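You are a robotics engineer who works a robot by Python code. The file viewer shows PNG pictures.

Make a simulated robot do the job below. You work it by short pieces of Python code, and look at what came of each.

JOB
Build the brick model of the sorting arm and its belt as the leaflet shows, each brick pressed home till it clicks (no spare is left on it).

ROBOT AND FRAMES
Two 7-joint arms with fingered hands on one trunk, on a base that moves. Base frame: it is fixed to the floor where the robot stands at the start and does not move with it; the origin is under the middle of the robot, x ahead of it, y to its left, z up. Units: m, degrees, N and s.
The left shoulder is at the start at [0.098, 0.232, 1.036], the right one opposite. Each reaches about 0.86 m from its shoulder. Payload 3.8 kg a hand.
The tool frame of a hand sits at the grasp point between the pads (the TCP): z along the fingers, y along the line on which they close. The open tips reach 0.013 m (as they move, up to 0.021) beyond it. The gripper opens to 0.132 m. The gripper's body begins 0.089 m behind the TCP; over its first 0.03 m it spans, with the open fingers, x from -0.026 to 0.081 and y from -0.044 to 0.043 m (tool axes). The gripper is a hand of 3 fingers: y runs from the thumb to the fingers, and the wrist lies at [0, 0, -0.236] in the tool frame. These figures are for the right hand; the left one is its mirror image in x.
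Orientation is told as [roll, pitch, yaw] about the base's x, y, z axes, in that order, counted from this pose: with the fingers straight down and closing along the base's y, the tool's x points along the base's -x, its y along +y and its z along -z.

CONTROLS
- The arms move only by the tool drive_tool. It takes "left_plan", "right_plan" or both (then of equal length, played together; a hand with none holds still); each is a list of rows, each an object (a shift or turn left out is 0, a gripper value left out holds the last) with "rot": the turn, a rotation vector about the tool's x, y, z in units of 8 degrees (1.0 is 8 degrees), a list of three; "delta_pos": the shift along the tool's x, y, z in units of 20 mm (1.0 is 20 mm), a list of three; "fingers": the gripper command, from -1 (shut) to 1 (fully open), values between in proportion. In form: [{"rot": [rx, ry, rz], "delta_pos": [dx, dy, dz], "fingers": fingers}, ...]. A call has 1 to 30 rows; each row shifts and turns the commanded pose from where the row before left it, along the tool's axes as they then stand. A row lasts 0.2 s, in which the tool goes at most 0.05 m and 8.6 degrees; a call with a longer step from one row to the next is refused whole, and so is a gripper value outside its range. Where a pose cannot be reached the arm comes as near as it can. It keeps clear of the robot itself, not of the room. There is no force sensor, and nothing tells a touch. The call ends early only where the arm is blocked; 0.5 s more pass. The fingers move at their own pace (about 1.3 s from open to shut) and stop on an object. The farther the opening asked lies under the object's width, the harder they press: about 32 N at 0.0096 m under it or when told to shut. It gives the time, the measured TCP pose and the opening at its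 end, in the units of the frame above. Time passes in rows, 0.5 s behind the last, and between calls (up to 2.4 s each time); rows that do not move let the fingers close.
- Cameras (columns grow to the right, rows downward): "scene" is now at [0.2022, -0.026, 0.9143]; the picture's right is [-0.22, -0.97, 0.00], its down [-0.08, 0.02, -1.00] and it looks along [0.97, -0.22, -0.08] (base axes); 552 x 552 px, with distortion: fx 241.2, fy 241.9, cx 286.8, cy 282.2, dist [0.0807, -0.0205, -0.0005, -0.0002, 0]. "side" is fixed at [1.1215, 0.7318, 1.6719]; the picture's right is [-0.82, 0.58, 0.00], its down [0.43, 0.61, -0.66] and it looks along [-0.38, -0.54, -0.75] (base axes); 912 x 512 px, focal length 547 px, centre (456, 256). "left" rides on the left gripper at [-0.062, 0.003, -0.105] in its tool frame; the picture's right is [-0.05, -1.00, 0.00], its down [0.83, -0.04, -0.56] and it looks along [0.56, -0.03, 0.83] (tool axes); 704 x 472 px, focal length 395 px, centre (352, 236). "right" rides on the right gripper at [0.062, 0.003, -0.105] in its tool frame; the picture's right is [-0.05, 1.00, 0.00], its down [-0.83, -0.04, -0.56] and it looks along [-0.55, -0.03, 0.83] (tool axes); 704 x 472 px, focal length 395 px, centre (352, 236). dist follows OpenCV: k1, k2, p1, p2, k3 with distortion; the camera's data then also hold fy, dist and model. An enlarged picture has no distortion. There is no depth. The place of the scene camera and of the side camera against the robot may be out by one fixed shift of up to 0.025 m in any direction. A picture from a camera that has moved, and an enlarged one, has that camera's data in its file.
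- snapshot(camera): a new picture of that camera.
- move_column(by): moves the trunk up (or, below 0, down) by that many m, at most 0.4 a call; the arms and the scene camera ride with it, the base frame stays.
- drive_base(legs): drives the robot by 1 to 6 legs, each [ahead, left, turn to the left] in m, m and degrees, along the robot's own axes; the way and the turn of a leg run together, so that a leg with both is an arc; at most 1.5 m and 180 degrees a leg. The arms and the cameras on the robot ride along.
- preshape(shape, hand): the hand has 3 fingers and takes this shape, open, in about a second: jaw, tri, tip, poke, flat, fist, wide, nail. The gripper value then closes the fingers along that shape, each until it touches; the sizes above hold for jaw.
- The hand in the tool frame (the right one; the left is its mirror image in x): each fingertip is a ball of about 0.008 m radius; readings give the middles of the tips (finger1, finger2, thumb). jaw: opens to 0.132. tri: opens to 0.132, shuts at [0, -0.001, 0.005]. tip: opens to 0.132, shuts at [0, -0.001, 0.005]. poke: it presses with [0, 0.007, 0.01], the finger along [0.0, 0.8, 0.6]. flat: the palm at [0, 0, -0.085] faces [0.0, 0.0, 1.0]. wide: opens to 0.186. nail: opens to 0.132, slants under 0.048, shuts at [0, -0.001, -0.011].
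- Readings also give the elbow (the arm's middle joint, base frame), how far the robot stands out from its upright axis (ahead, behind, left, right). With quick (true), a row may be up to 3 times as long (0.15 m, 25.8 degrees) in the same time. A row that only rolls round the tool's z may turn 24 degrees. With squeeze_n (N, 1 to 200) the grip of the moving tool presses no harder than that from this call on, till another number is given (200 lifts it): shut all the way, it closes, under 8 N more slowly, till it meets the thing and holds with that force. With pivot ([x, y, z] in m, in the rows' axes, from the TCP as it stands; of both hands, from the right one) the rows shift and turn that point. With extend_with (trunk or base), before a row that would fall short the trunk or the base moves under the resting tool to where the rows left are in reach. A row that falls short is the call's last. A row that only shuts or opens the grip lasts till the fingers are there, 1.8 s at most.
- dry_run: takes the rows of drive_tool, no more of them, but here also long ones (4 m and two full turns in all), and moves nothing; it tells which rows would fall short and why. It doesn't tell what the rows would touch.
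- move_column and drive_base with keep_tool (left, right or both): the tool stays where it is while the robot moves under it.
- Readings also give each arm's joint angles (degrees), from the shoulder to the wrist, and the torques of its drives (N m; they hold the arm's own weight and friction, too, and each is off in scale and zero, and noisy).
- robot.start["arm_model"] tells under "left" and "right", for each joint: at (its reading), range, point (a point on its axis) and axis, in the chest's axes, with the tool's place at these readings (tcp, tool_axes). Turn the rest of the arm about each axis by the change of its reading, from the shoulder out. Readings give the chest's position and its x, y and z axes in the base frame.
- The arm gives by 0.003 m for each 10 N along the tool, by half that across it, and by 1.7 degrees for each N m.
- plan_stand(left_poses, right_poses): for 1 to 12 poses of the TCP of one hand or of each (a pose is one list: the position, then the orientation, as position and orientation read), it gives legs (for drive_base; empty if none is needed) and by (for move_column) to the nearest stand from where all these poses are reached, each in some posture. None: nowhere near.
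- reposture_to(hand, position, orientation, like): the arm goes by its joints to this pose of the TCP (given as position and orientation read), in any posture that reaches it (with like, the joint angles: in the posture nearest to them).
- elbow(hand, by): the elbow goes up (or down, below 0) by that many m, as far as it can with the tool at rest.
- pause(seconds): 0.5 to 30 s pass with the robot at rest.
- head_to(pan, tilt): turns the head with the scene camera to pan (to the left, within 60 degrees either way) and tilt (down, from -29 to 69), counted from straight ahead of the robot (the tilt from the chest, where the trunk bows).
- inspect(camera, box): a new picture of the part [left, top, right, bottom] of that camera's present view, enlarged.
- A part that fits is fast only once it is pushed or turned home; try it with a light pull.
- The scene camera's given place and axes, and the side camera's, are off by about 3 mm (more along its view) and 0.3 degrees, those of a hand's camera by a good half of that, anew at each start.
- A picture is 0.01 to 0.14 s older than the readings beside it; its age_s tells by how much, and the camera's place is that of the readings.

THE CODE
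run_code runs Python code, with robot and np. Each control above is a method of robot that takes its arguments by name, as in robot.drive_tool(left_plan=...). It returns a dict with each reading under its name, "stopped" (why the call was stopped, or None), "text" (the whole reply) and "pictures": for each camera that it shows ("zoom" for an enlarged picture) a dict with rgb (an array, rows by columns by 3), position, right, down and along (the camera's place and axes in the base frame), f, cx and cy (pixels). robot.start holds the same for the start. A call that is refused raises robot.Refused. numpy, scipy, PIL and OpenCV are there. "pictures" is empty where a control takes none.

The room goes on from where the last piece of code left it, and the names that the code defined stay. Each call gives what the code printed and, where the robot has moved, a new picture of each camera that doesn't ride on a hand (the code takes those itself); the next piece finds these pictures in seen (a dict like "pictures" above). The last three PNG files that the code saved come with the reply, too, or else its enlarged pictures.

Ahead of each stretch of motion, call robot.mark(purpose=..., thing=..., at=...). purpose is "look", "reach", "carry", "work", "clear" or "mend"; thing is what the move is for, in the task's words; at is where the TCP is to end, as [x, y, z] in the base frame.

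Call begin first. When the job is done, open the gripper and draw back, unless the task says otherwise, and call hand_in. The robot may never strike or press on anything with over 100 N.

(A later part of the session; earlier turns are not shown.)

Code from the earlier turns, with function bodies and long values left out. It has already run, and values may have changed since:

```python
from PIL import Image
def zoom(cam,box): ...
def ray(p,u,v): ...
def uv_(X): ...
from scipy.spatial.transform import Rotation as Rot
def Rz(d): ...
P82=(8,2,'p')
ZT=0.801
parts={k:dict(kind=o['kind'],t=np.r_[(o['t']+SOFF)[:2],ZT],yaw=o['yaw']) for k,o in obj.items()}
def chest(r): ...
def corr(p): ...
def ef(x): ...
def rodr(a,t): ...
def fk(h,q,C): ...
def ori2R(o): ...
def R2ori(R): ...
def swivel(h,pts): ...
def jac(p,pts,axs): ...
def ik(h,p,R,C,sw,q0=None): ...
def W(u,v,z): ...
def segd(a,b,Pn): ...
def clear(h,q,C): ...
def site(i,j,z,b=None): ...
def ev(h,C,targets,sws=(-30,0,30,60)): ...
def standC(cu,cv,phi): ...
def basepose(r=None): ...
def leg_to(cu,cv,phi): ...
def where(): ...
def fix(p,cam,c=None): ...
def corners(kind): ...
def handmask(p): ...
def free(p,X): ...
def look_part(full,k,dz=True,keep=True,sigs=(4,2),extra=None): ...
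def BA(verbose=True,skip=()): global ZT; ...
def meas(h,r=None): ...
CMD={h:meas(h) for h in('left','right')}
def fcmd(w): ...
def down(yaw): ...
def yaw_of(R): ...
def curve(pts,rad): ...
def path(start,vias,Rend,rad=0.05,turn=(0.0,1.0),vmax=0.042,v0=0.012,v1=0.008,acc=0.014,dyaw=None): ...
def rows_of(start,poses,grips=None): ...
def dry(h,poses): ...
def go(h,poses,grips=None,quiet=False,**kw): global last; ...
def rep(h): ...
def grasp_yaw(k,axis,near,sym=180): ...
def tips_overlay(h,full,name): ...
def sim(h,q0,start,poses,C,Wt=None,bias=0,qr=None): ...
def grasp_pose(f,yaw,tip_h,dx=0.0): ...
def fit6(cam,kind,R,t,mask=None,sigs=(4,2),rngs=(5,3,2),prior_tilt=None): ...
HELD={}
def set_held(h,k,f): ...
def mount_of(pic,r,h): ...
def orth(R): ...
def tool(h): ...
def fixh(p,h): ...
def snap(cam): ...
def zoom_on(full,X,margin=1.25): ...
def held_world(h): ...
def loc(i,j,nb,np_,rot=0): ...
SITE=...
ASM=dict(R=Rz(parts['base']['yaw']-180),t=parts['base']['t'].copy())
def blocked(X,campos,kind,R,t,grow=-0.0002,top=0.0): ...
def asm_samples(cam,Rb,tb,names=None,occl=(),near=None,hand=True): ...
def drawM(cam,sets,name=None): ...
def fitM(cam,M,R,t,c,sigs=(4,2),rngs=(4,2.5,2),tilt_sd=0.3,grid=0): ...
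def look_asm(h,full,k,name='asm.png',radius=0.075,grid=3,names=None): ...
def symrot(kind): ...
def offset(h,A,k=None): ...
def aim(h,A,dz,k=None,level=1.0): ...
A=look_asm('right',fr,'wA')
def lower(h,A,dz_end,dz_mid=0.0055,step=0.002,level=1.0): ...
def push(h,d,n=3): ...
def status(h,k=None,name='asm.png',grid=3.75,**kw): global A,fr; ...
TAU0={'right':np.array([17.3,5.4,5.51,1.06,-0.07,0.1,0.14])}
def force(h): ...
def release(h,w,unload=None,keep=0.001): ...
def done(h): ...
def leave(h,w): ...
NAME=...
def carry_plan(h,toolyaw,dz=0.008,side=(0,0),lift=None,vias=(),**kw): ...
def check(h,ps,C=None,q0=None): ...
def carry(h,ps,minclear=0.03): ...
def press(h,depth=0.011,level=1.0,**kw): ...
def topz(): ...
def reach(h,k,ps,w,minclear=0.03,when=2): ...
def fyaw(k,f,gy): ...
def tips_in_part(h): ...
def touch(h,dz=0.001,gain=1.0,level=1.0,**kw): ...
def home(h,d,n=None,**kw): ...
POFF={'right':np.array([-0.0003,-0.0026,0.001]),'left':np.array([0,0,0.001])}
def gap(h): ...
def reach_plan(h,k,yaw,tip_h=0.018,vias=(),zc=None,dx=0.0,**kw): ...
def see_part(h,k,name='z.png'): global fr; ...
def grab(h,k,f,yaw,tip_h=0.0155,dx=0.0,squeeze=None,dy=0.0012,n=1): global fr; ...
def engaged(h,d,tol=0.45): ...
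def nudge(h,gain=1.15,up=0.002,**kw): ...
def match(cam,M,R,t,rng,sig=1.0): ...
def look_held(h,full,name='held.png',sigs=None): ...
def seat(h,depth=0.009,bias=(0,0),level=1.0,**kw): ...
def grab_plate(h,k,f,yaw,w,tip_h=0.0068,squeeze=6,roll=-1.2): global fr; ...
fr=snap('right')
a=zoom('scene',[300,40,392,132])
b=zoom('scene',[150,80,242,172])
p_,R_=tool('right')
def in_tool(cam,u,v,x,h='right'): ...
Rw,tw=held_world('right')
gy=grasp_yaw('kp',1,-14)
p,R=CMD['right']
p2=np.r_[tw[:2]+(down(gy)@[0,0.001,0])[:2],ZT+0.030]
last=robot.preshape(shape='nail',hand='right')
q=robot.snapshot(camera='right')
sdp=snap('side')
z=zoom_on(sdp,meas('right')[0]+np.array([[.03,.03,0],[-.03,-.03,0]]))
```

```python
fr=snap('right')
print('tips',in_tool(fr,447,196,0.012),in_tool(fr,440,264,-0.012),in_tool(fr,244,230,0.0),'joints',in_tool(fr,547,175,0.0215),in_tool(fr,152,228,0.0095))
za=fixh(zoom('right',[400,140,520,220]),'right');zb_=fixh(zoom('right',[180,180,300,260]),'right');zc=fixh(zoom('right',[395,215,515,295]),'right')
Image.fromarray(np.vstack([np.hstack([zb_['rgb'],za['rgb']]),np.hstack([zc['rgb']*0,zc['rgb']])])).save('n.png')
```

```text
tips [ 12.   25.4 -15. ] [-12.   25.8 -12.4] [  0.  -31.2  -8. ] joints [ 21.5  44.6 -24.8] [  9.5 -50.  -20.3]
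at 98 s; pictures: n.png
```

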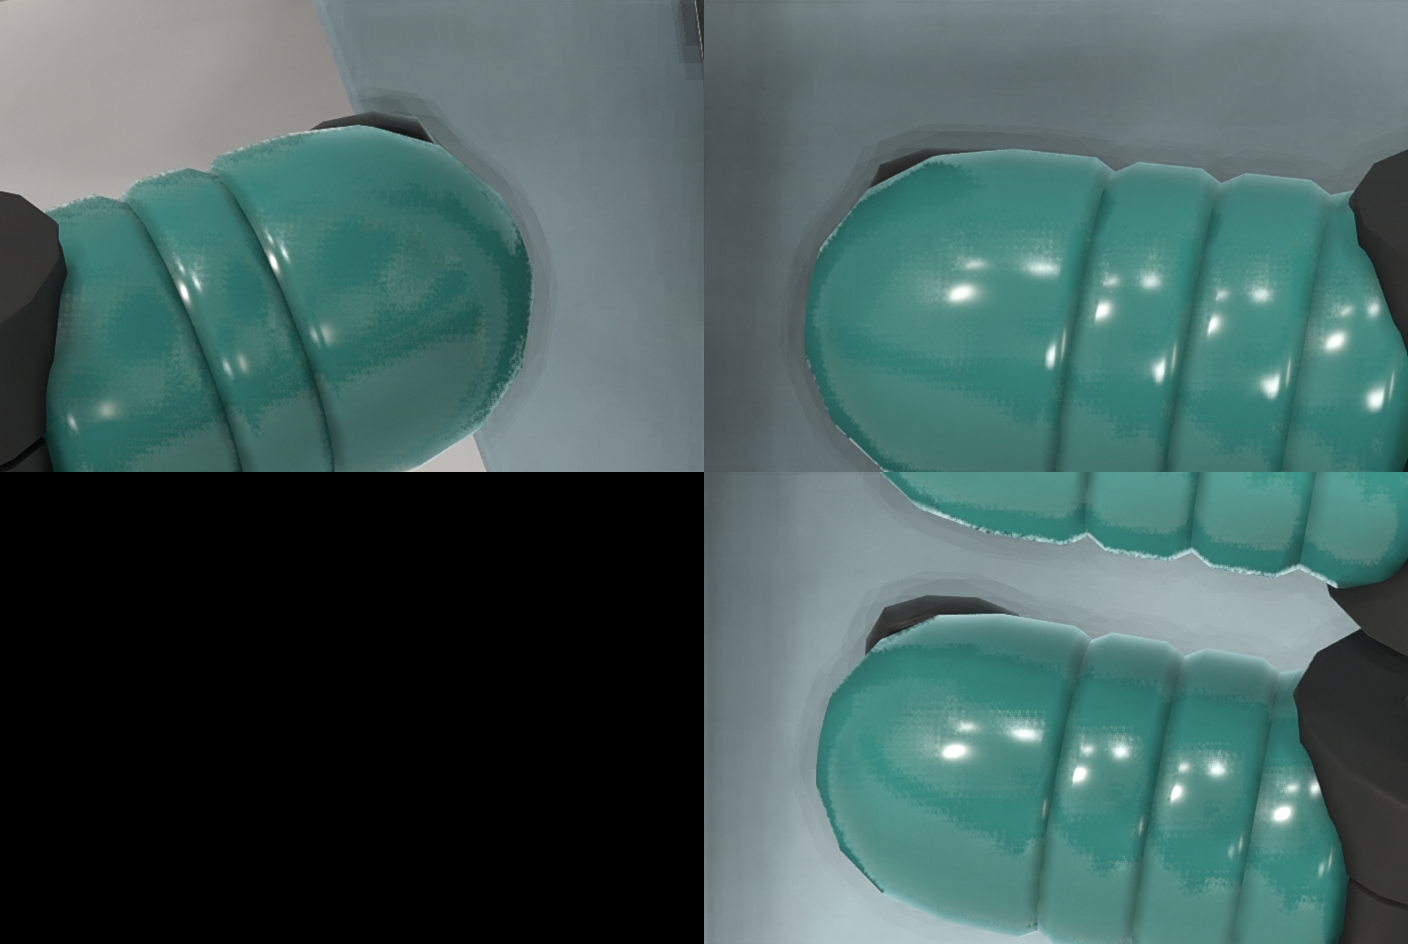

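```python
p,R=CMD['right']
go('right',[(p-[0,0,0.007],R),(p-[0,0,0.013],R),(p-[0,0,0.017],R)])
f=see_part('right','kp');force('right')
def tips_vs(h,f):
    p_,R_=tool(h);print('tips against part',[(Rz(f['yaw']).T@(p_+R_@np.array(t)-f['t'])*1000).round(1).tolist() for t in last[h+'_fingertips']])
tips_vs('right',f)
```

```text
t 98.6 stopped None | pos [ 0.6658 -0.3635  0.8051] err mm [-0.1  0.4 -0.7] rot err [0.   0.   0.03] width 0.0394
   q [30.2, 113.0, -75.4, 106.4, 105.7, -35.5, -58.8] swivel 54 leaflet clearance 0.208 chest z 1.1806 tips [[0.0122, 0.029, -0.0112], [-0.0118, 0.0282, -0.0102], [0.0004, -0.03, -0.0123]]
seen kp [0.1 0.3 0.5] yaw 0.02 rms 0.37 frac 0.97 in tool [-0.  -1.2  3.7]
force on the world N [-1.   0.1  2.3]
tips against part [[12.2, -30.2, 14.8], [-11.8, -29.4, 13.8], [0.4, 28.8, 16.0]]
at 99 s; pictures: scene, side, z.png
```

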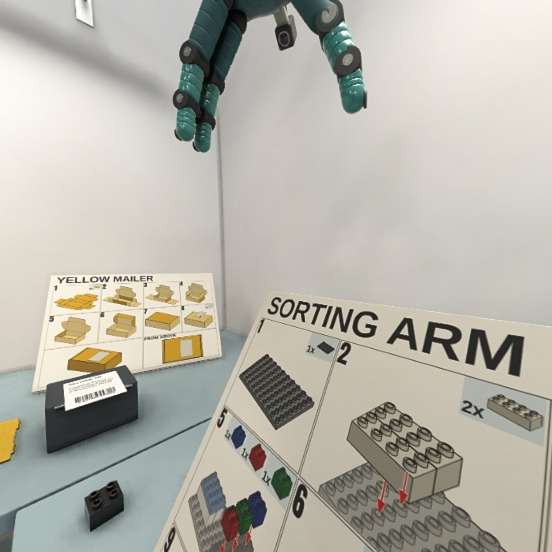

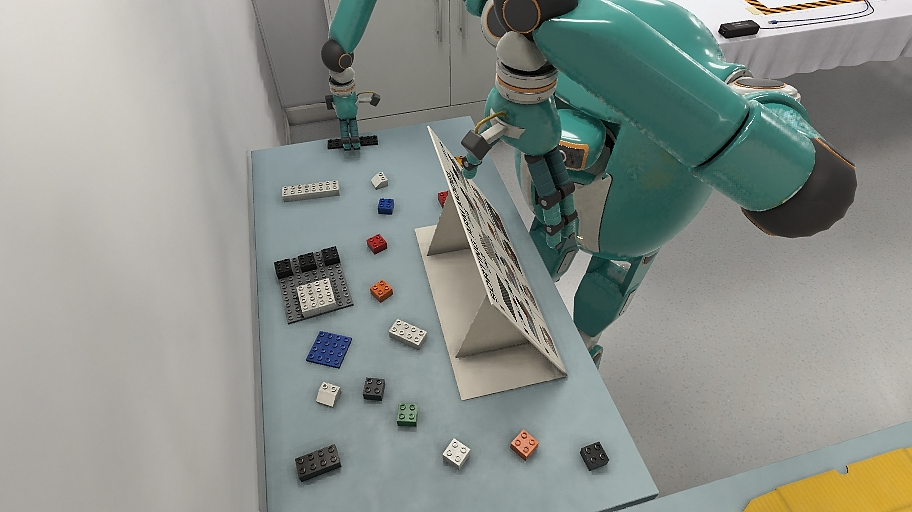

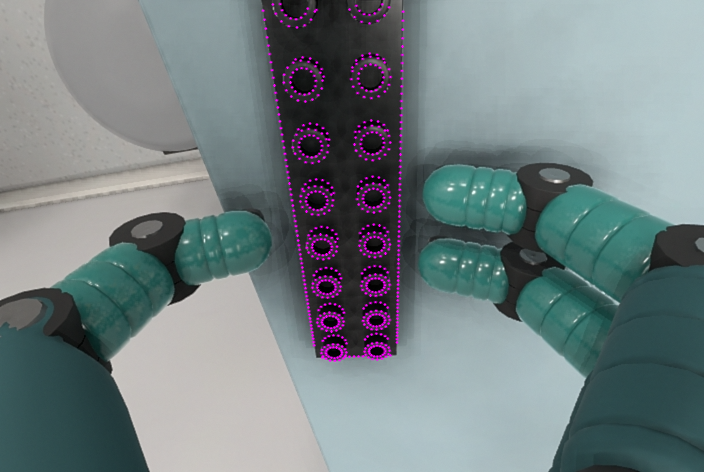

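```python
TAU0['right']=np.array(last['right_joint torques'])
p,R=CMD['right'];R2=R@Rot.from_euler('x',-1.2,degrees=True).as_matrix()
go('right',[(p-[0,0,0.0035],R2),(p-[0,0,0.006],R2)])
f=see_part('right','kp');force('right');tips_vs('right',f)
```

```text
t 99.2 stopped None | pos [ 0.6667 -0.3635  0.8007] err mm [0.8 0.4 0.9] rot err [-0.18  0.09  0.03] width 0.0398
   q [29.9, 112.5, -76.1, 105.6, 107.5, -34.0, -60.8] swivel 55 leaflet clearance 0.208 chest z 1.1806 tips [[0.0122, 0.029, -0.0112], [-0.0123, 0.0293, -0.0112], [0.0004, -0.03, -0.0123]]
seen kp [ 0.8 -0.8  0.5] yaw 0.02 rms 0.36 frac 0.97 in tool [-0.  -1.5 -1.7]
force on the world N [ 1.1 -0.3 -3.1]
tips against part [[12.2, -30.3, 10.0], [-12.3, -30.7, 10.0], [0.4, 28.7, 10.1]]
at 99 s; pictures: scene, side, z.png
```

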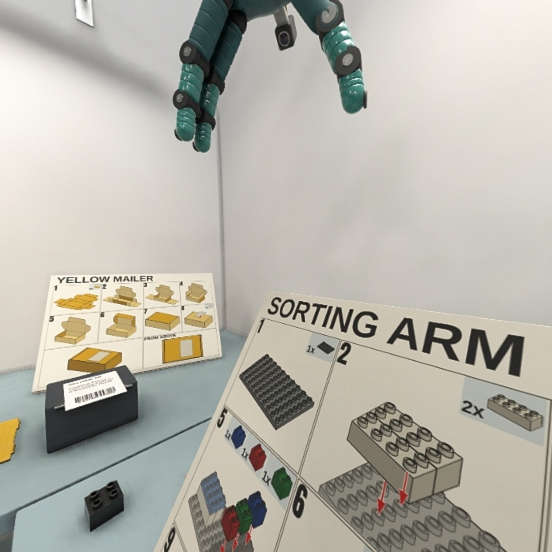

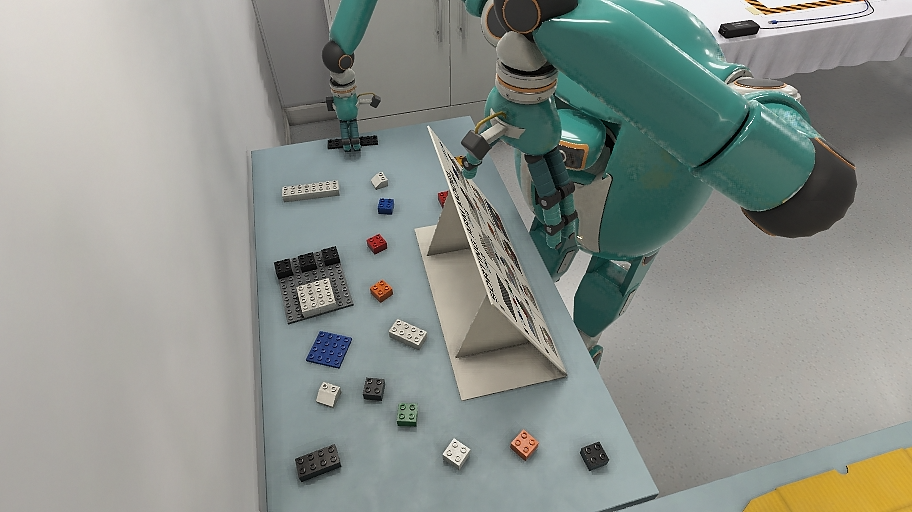

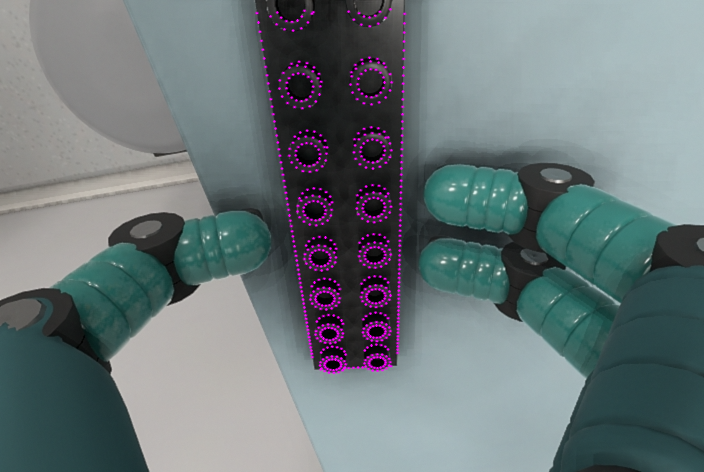

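```python
go('right',[CMD['right']],[-1],squeeze_n=5)
p_,R_=tool('right');HELD['right']=dict(k='kp',kind=P82,R=R_.T@Rz(f['yaw']),t=np.array([0.0,-0.0015,-0.0017]))
fr=snap('right');look_held('right',fr);print('tips',tips_in_part('right').tolist(),held_world('right')[1]);force('right')
p_,R_=tool('right')
z=zoom_on(fr,p_+np.array([[0.02,0.04,0.0],[-0.02,-0.04,0.0],[0.02,-0.04,-0.025],[-0.02,0.04,-0.025]])@R_.T,1.0)
Image.fromarray(z['rgb']).resize((1056,708),Image.LANCZOS).save('rt.png')
```

```text
t 100.6 stopped None | pos [ 0.6669 -0.3632  0.8011] err mm [1.  0.7 1.3] rot err [-0.22  0.    0.03] width 0.0246
   q [29.9, 112.5, -76.0, 105.7, 107.4, -34.0, -60.7] swivel 55 leaflet clearance 0.208 chest z 1.1806 tips [[0.0122, 0.0194, -0.0112], [-0.0116, 0.0194, -0.0109], [-0.0005, -0.0229, -0.0128]]
held kp in tool mm [-0.1 -2.6 -1.3] lean deg [-0.02  0.95] yaw -0.07 rms 0.37 frac 0.97
tips [[12.2, -21.8, 10.3], [-11.6, -21.8, 10.0], [-0.4, 20.5, 11.2]] [ 0.66599813 -0.36625473  0.80182053]
force on the world N [ 0.7  0.1 -3.1]
at 101 s; pictures: scene, side, held.png, rt.png
```

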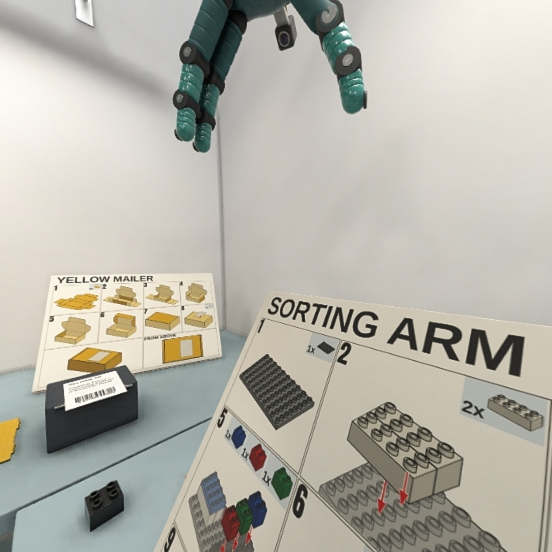

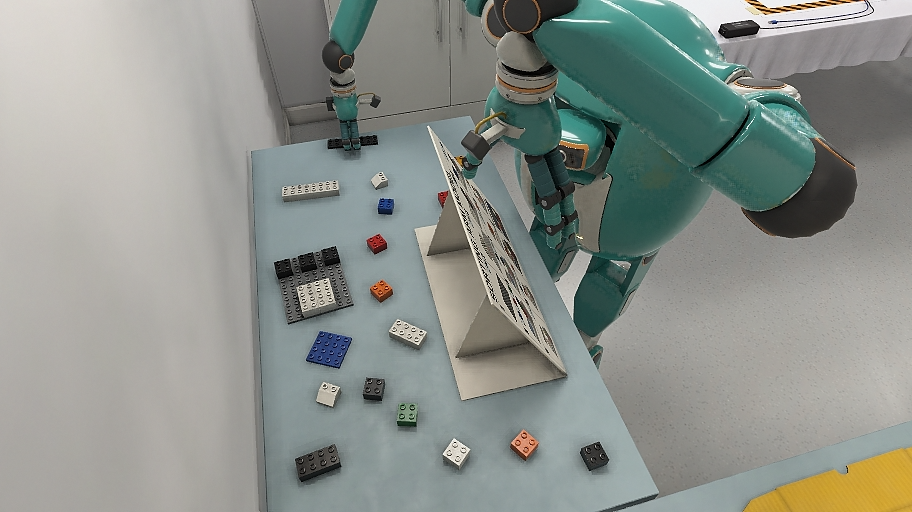

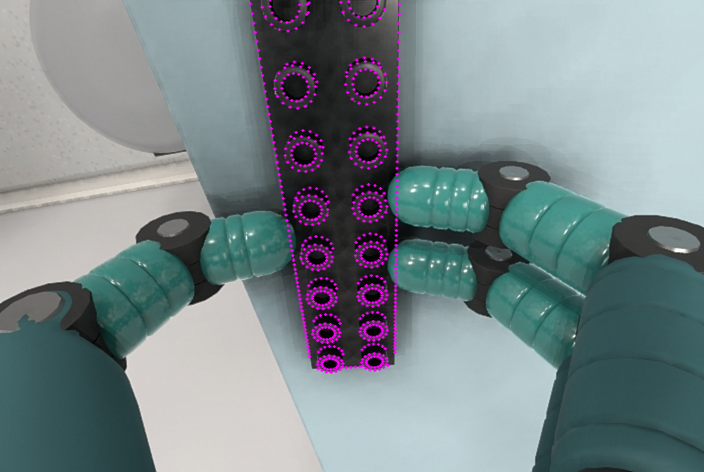

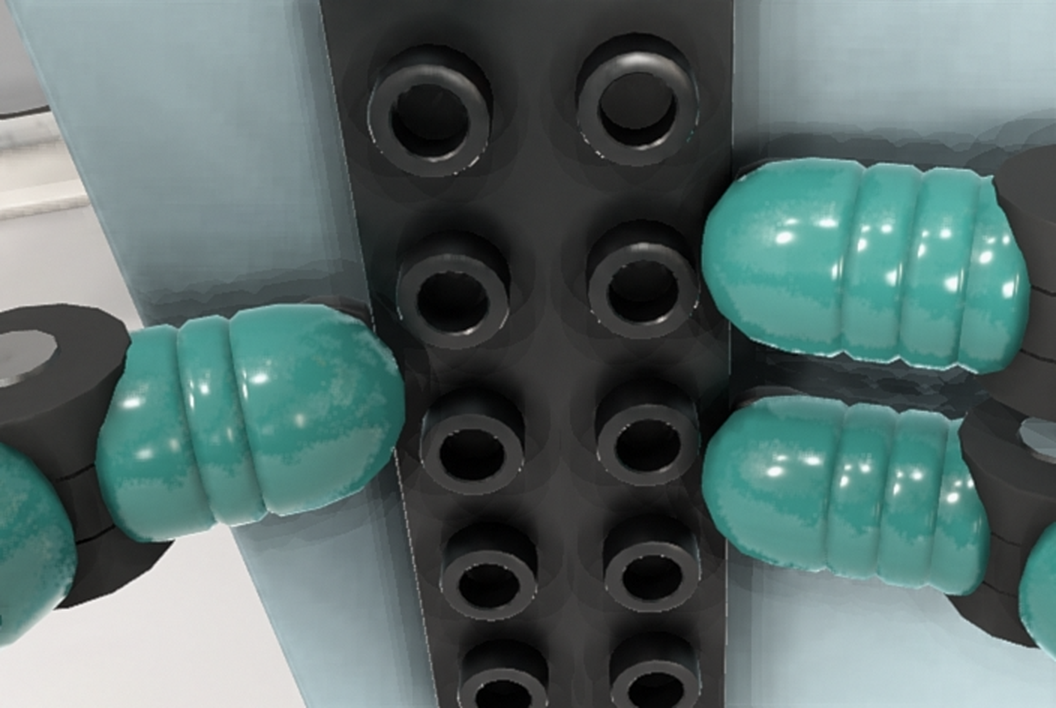

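```python
p,R=CMD['right']
go('right',[(p+[0,0,0.002],R),(p+[0,0,0.004],R),(p+[0,0,0.004],R),(p+[0,0,0.004],R)])
HELD['right']['t']+=[0,0,0.0015]
fr=snap('right');look_held('right',fr);print('tips',tips_in_part('right').tolist(),held_world('right')[1]);force('right')
p_,R_=tool('right')
z=zoom_on(fr,p_+np.array([[0.02,0.04,0.0],[-0.02,-0.04,0.0],[0.02,-0.04,-0.025],[-0.02,0.04,-0.025]])@R_.T,1.0)
Image.fromarray(z['rgb']).resize((1056,708),Image.LANCZOS).save('rt.png')
```

```text
t 101.5 stopped None | pos [ 0.6675 -0.3648  0.8036] err mm [ 1.6 -0.9 -0.2] rot err [-0.18  0.09  0.03] width 0.0235
   q [30.0, 112.9, -75.9, 105.7, 107.9, -34.3, -61.2] swivel 54 leaflet clearance 0.208 chest z 1.1806 tips [[0.0122, 0.0194, -0.0112], [-0.0116, 0.0194, -0.0109], [0.0001, -0.0218, -0.0119]]
held kp in tool mm [-0.1 -1.8 -0.5] lean deg [0.15 1.65] yaw -0.07 rms 0.39 frac 0.96
tips [[12.2, -20.9, 11.4], [-11.6, -20.9, 11.0], [0.2, 20.3, 10.8]] [ 0.6668927  -0.36658624  0.80381893]
force on the world N [ 1.3  0.1 -1.5]
at 102 s; pictures: scene, side, held.png, rt.png
```

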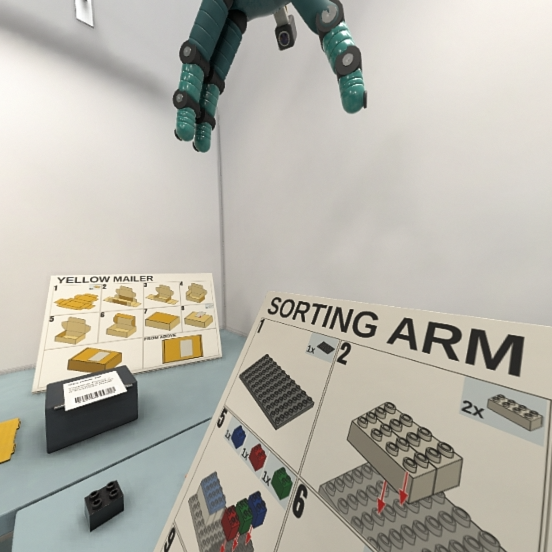

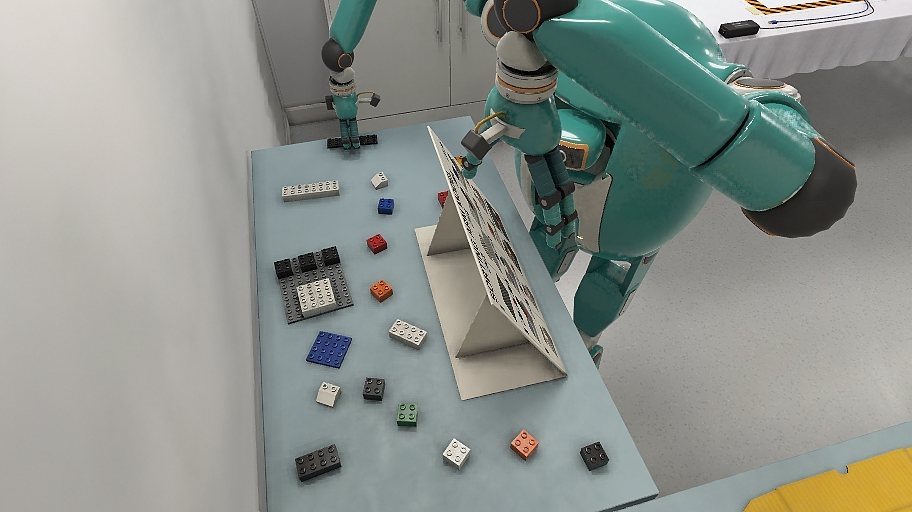

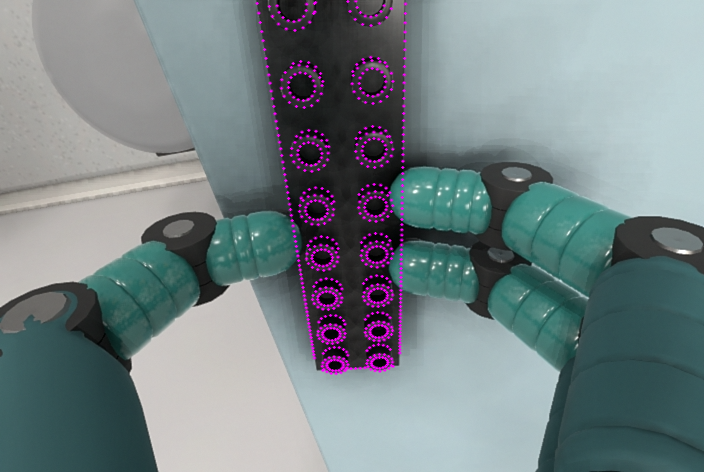

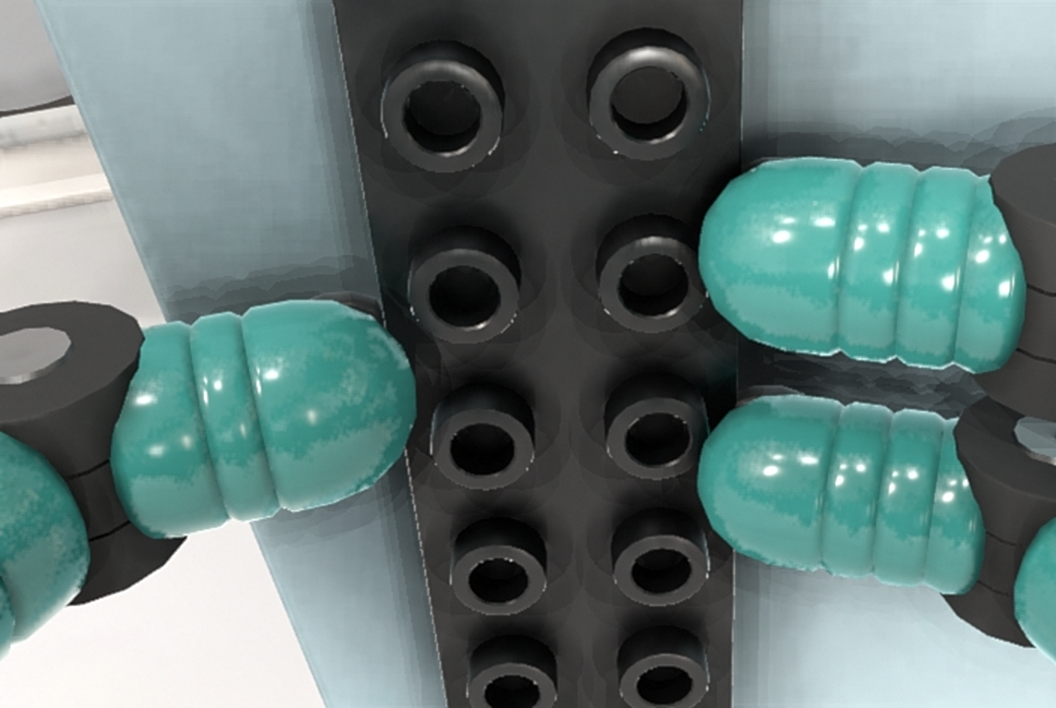

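```python
p,R=CMD['right']
robot.mark(purpose='carry',thing=NAME['kp'],at=list(map(float,ASM['t']+ASM['R']@SITE['kp'][1]+[0,0,0.007])))
go('right',[(p+[0,0,0.004],R),(p+[0,0,0.012],R)])
fr=snap('right');look_held('right',fr);print('tips',tips_in_part('right').tolist(),held_world('right')[1])
```

```text
t 102.5 stopped None | pos [ 0.6664 -0.364   0.8158] err mm [ 0.5 -0.1 -0. ] rot err [0.13 0.04 0.13] width 0.0212
   q [30.4, 114.6, -75.6, 106.5, 110.1, -35.3, -62.8] swivel 54 leaflet clearance 0.208 chest z 1.1806 tips [[0.0125, 0.0188, -0.01], [-0.0119, 0.0163, -0.0111], [0.0001, -0.0218, -0.0119]]
held kp in tool mm [-0.1 -2.   0.2] lean deg [-0.33  2.44] yaw -0.38 rms 0.36 frac 0.96
tips [[12.5, -20.4, 11.0], [-11.9, -17.7, 12.2], [0.4, 20.3, 11.3]] [ 0.66545952 -0.36616836  0.81576863]
at 102 s; pictures: scene, side, held.png
```

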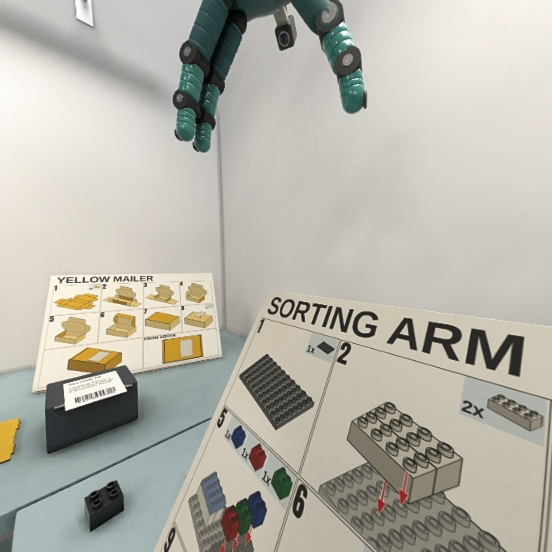

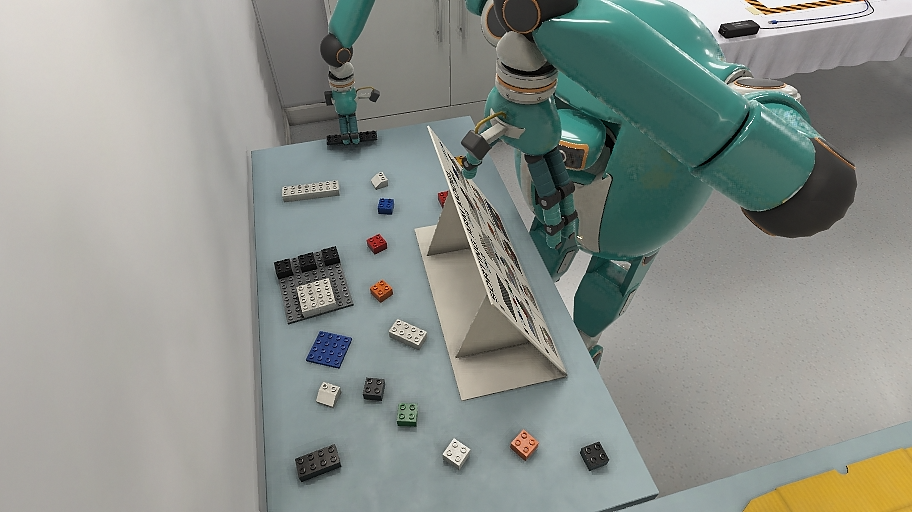

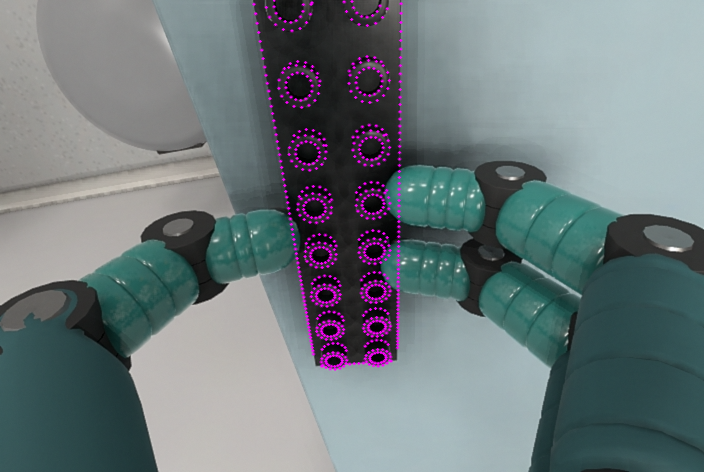

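```python
fr=snap('right');look_held('right',fr)
p_,R_=tool('right')
z=zoom_on(fr,p_+np.array([[0.02,0.04,0.0],[-0.02,-0.04,0.0],[0.02,-0.04,-0.025],[-0.02,0.04,-0.025]])@R_.T,1.0)
Image.fromarray(z['rgb']).resize((1056,708),Image.LANCZOS).save('rt.png')
ps=carry_plan('right',-14,dz=0.0075,acc=0.008,vmax=0.036);check('right',ps);print(uv_(ps[len(ps)//2][0]))
```

```text
held kp in tool mm [-0.1 -2.   0.2] lean deg [-0.34  2.3 ] yaw -0.39 rms 0.34 frac 0.97
17 rows; min clearance 0.132; swivel [54. 46. 28. 13.  2. -1. -1.] end q [ 66.  59. -62.  80.  81. -79. -34.]
every row is in reach
[0.829 0.094 0.857]
at 102 s; pictures: scene, side, held.png, rt.png
```

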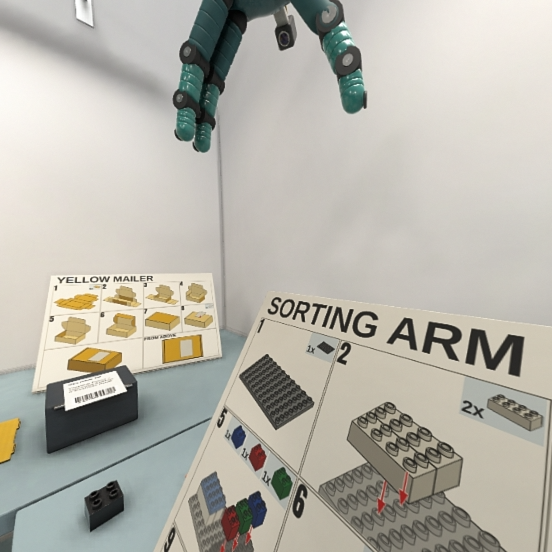

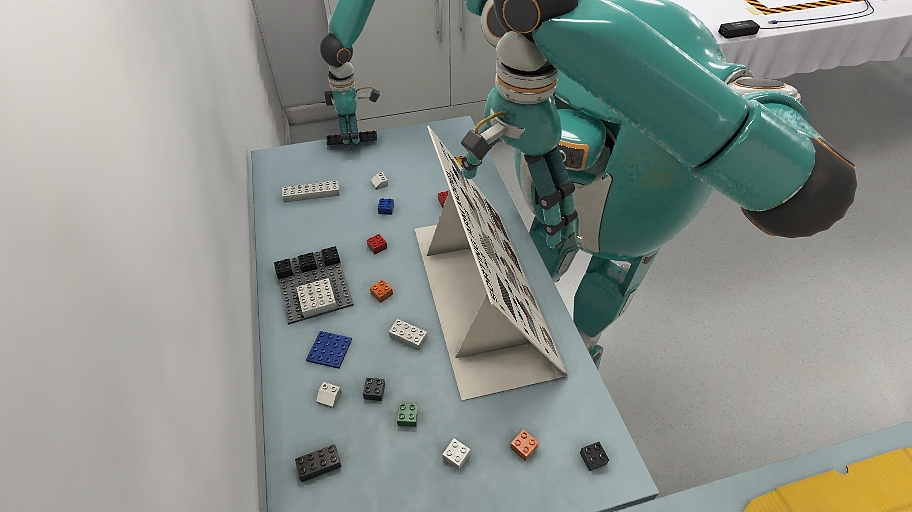

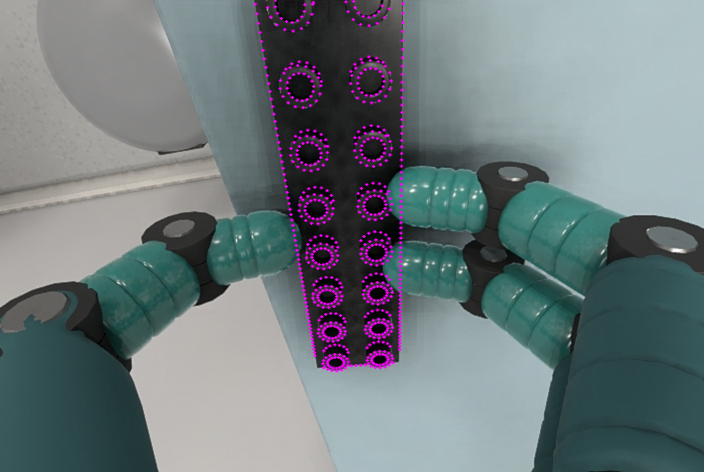

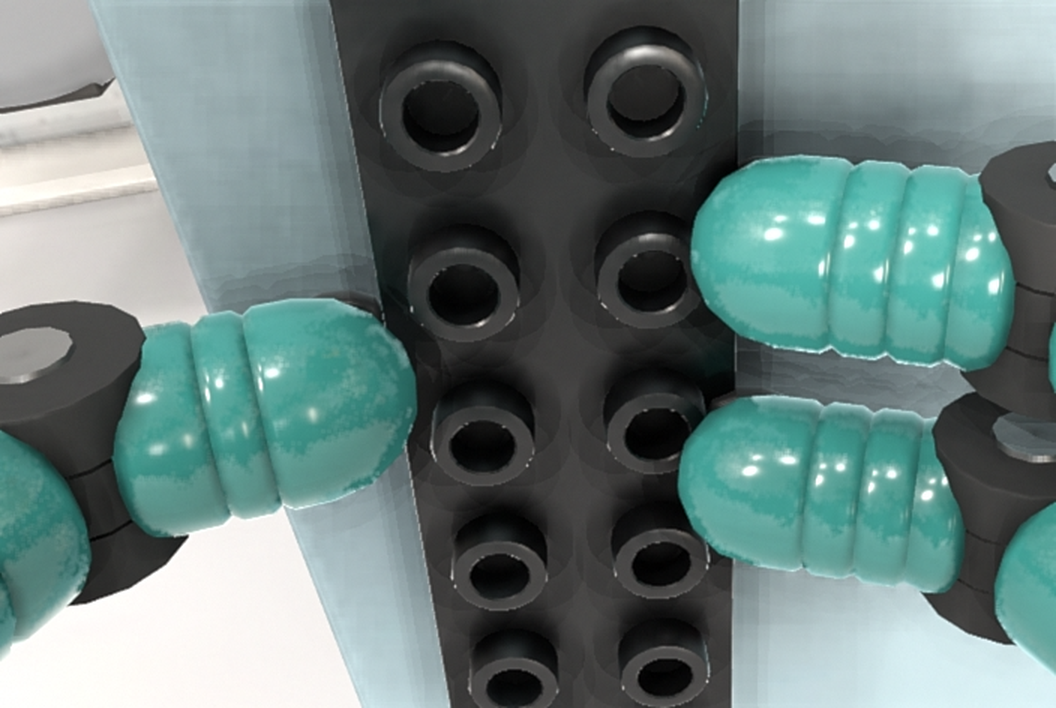

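```python
carry('right',ps);print('tips',tips_in_part('right').tolist())
```

```text
17 rows; min clearance 0.132; swivel [54. 46. 28. 13.  2. -1. -1.] end q [ 66.  59. -62.  80.  81. -79. -34.]
every row is in reach
t 106.3 stopped None | pos [ 0.9395 -0.046   0.8336] err mm [-1.1  0.2 -0.9] rot err [-0.02 -0.06  0.26] width 0.0208
   q [67.1, 59.8, -64.5, 80.9, 82.5, -77.7, -33.7] swivel 1 leaflet clearance 0.134 chest z 1.1799 tips [[0.012, 0.0179, -0.01], [-0.0119, 0.0163, -0.0111], [0.0001, -0.0218, -0.0119]]
held kp in tool mm [-0.  -1.8  0.5] lean deg [-1.03  2.75] yaw -0.4 rms 0.36 frac 0.97
model: shift [-0.43  0.45  0.72 -0.03  0.03 -0.01] n 762 rms 0.33 frac 0.80
OFFSET mm [ 0.15 -0.43  5.58] deg [-0.63 -0.46  0.34] | base at [ 0.9528 -0.0014  0.8019] yaw -104.66
tips [[12.1, -19.3, 11.2], [-11.8, -17.4, 12.6], [0.5, 20.6, 11.4]]
at 106 s; pictures: scene, side, asm.png
```

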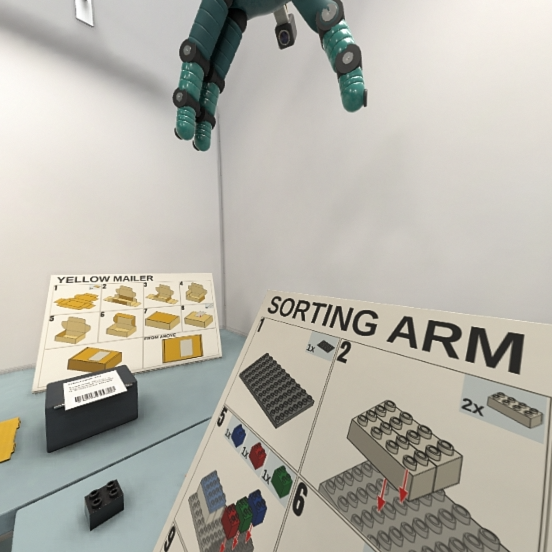

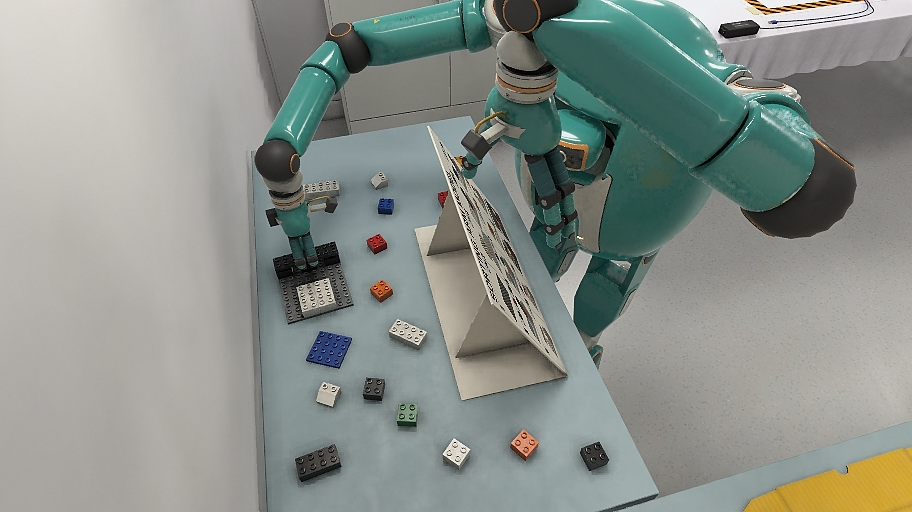

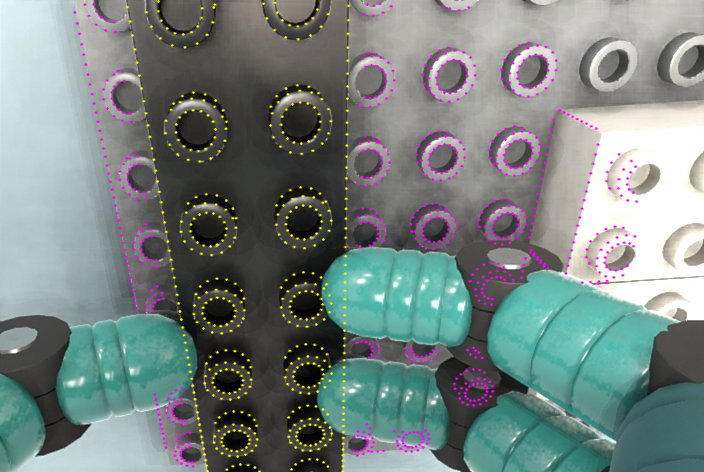

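```python
d,e=touch('right',dz=0.0008,gain=0.7,radius=0.1);print('tips',tips_in_part('right').tolist())
```

```text
t 107.3 stopped None | pos [ 0.9404 -0.0456  0.8309] err mm [-0.7  0.7  1.1] rot err [-0.08 -0.02  0.21] width 0.021
   q [66.6, 59.9, -64.4, 81.0, 82.1, -76.9, -33.3] swivel 1 leaflet clearance 0.134 chest z 1.1799 tips [[0.012, 0.0186, -0.0095], [-0.012, 0.0182, -0.0105], [0.0001, -0.0218, -0.0119]]
held kp in tool mm [-0.  -1.6  0.4] lean deg [-0.63  2.94] yaw -0.66 rms 0.37 frac 0.96
model: shift [-0.01 -0.64 -0.22  0.04  0.06  0.05] n 1069 rms 0.38 frac 0.79
OFFSET mm [-0.19  0.17  3.28] deg [ 0.27 -0.24  0.08] | base at [ 0.9522 -0.0012  0.8017] yaw -104.61
force on the world N [-0.8 -0.5 -2.9]
tips [[11.9, -19.8, 10.8], [-12.1, -19.1, 12.1], [0.5, 20.8, 11.3]]
at 107 s; pictures: scene, side, asm.png
```

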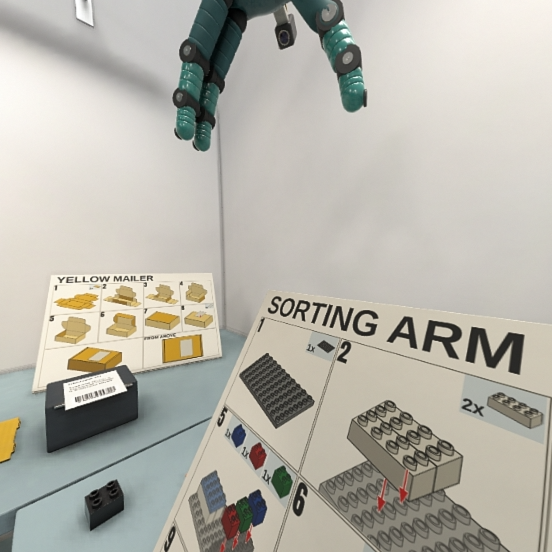

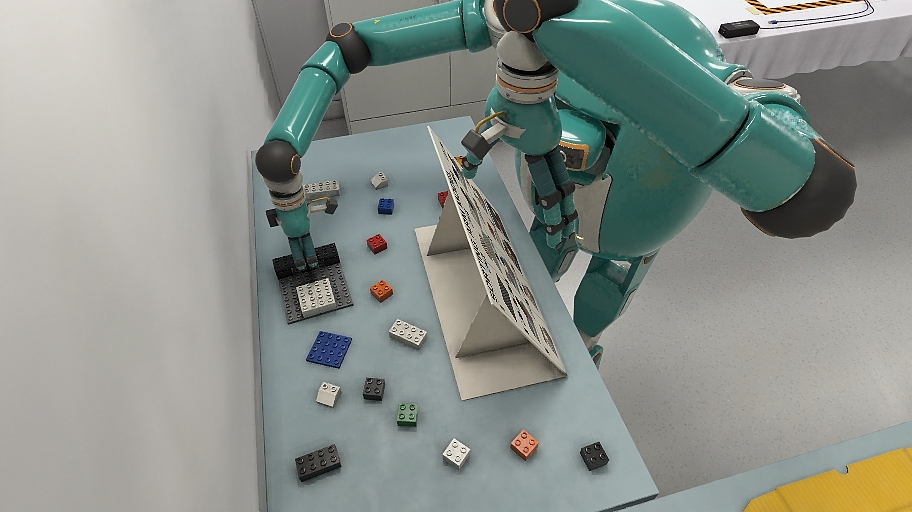

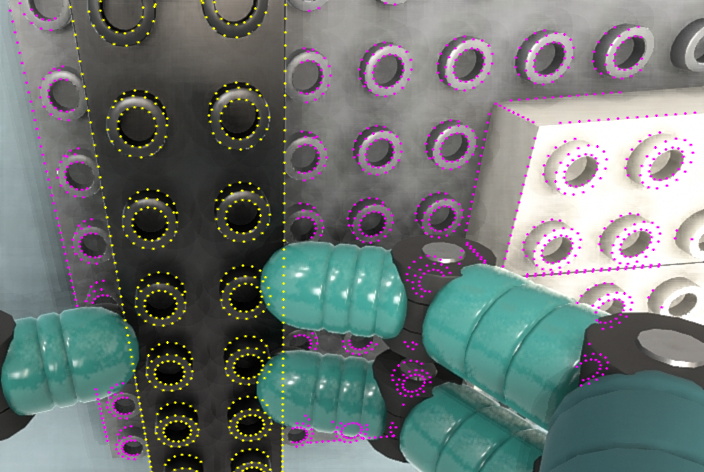

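```python
ASM.update(R=Rz(np.degrees(np.arctan2(A['R'][1,0],A['R'][0,0]))),t=A['t'].copy())
Rw,tw=held_world('right');p,R=CMD['right'];Rd=down(yaw_of(R));c=np.r_[p[:2]+(tw-tool('right')[0])[:2],p[2]+0.0135]+Rd@[0,0.0005,0]
ps=[(p+[0,0,0.0012],R),(p+[0,0,0.0012],R),(p+[0,0,0.008],Rd),(c,Rd),(c,Rd)]+[(c-[0,0,z],Rd) for z in(0.004,0.008,0.012,0.016,0.019)]
gs=[None,fcmd(0.038),None,None,-1]+[None]*5
robot.mark(purpose='work',thing=NAME['kp'],at=list(map(float,c-[0,0,0.006])))
go('right',ps,gs,squeeze_n=200);force('right')
def rehold(h,k,dz=0.0):
    """expect the part on its seat (it is no longer in the grip)"""
    snap(h);p,R=tool(h);Rs=ASM['R']@SITE[k][0];HELD[h]=dict(k=k,kind=parts[k]['kind'],R=R.T@Rs,t=R.T@(ASM['t']+ASM['R']@SITE[k][1]+[0,0,dz]-p))
rehold('right','kp',0.0015);status('right',radius=0.1);gap('right');print('tips',tips_in_part('right').tolist())
```

```text
t 112.4 stopped None | pos [ 0.9407 -0.0452  0.8309] err mm [-0.1  2.2  6.6] rot err [ 0.43 -0.32  0.21] width 0.0001
   q [68.5, 58.3, -66.9, 78.9, 82.4, -78.2, -33.2] swivel 2 leaflet clearance 0.130 chest z 1.1814 tips [[0.0121, -0.0014, -0.0157], [-0.0124, -0.0005, -0.0148], [0.0002, -0.0028, -0.0165]]
force on the world N [  3.1   0.3 -15.9]
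held kp in tool mm [ 0.2 -2.2  1. ] lean deg [0.08 1.52] yaw 179.37 rms 0.46 frac 0.89
model: shift [-0.32 -0.21  0.1  -0.18  0.04 -0.06] n 1225 rms 0.40 frac 0.70
OFFSET mm [-0.1   0.22  2.79] deg [ 0.55 -1.05  0.12] | base at [ 9.520e-01 -8.000e-04  8.019e-01] yaw -104.68
gap 2.73 mm (raw 2.79)
tips [[-11.8, 0.5, 16.7], [12.7, 1.1, 15.8], [0.0, -1.1, 17.5]]
at 114 s; pictures: scene, side, asm.png
```

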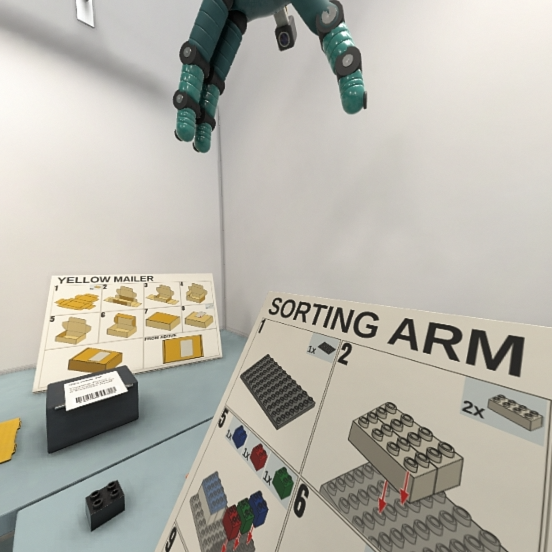

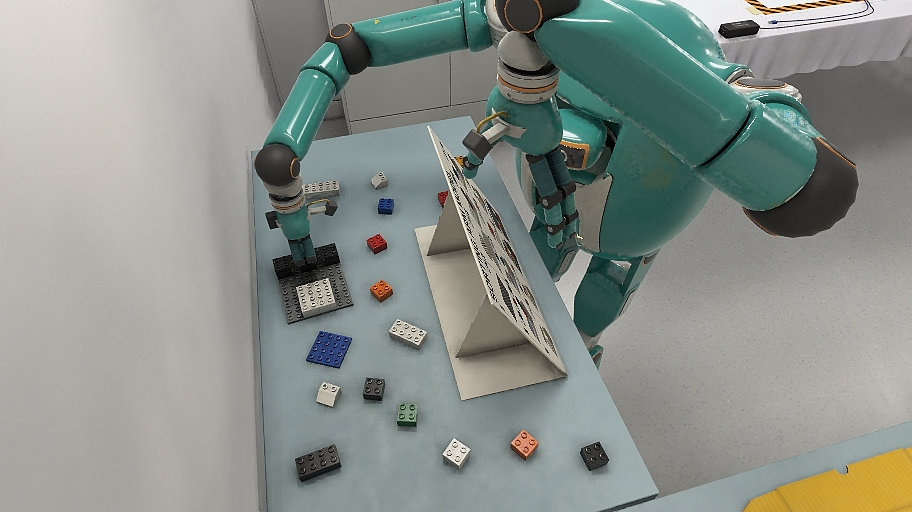

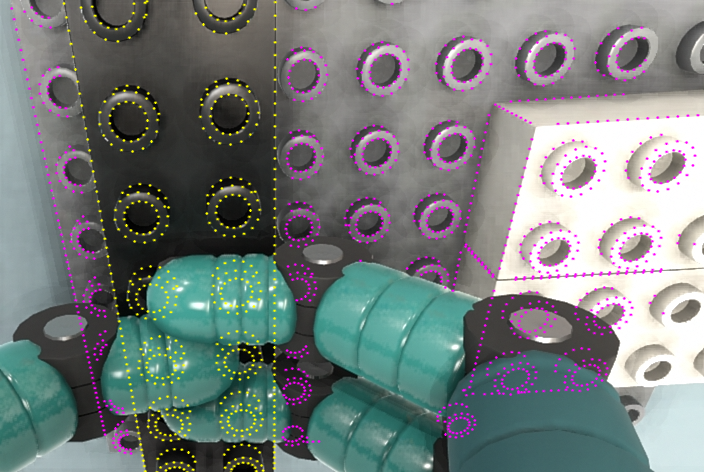

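```python
go('right',push('right',0.013,4));force('right')
rehold('right','kp',0.001);status('right',radius=0.1);gap('right');print('tips',tips_in_part('right').tolist())
```

```text
t 117.2 stopped None | pos [ 0.9426 -0.0423  0.827 ] err mm [ 1.8  5.1 15.7] rot err [ 0.35 -0.61  0.01] width 0.0001
   q [68.1, 57.6, -66.8, 78.1, 81.8, -77.7, -33.3] swivel 2 leaflet clearance 0.128 chest z 1.1799 tips [[0.0121, -0.0024, -0.0167], [-0.0117, -0.0015, -0.0173], [-0.0003, 0.0004, -0.0177]]
force on the world N [  5.4  -1.1 -30.8]
held kp in tool mm [ 0.3 -4.8 -1.6] lean deg [-0.17  5.8 ] yaw 179.26 rms 0.45 frac 0.90
model: shift [-0.51  0.02 -0.21 -0.3   0.03 -0.17] n 1228 rms 0.40 frac 0.68
OFFSET mm [0.01 0.25 1.1 ] deg [ 0.6  -5.28  0.16] | base at [ 9.523e-01 -7.000e-04  8.015e-01] yaw -104.78
gap 1.10 mm (raw 1.10)
tips [[-11.8, 1.0, 15.2], [12.0, 1.5, 16.0], [0.6, 3.5, 16.5]]
at 117 s; pictures: scene, side, asm.png
```

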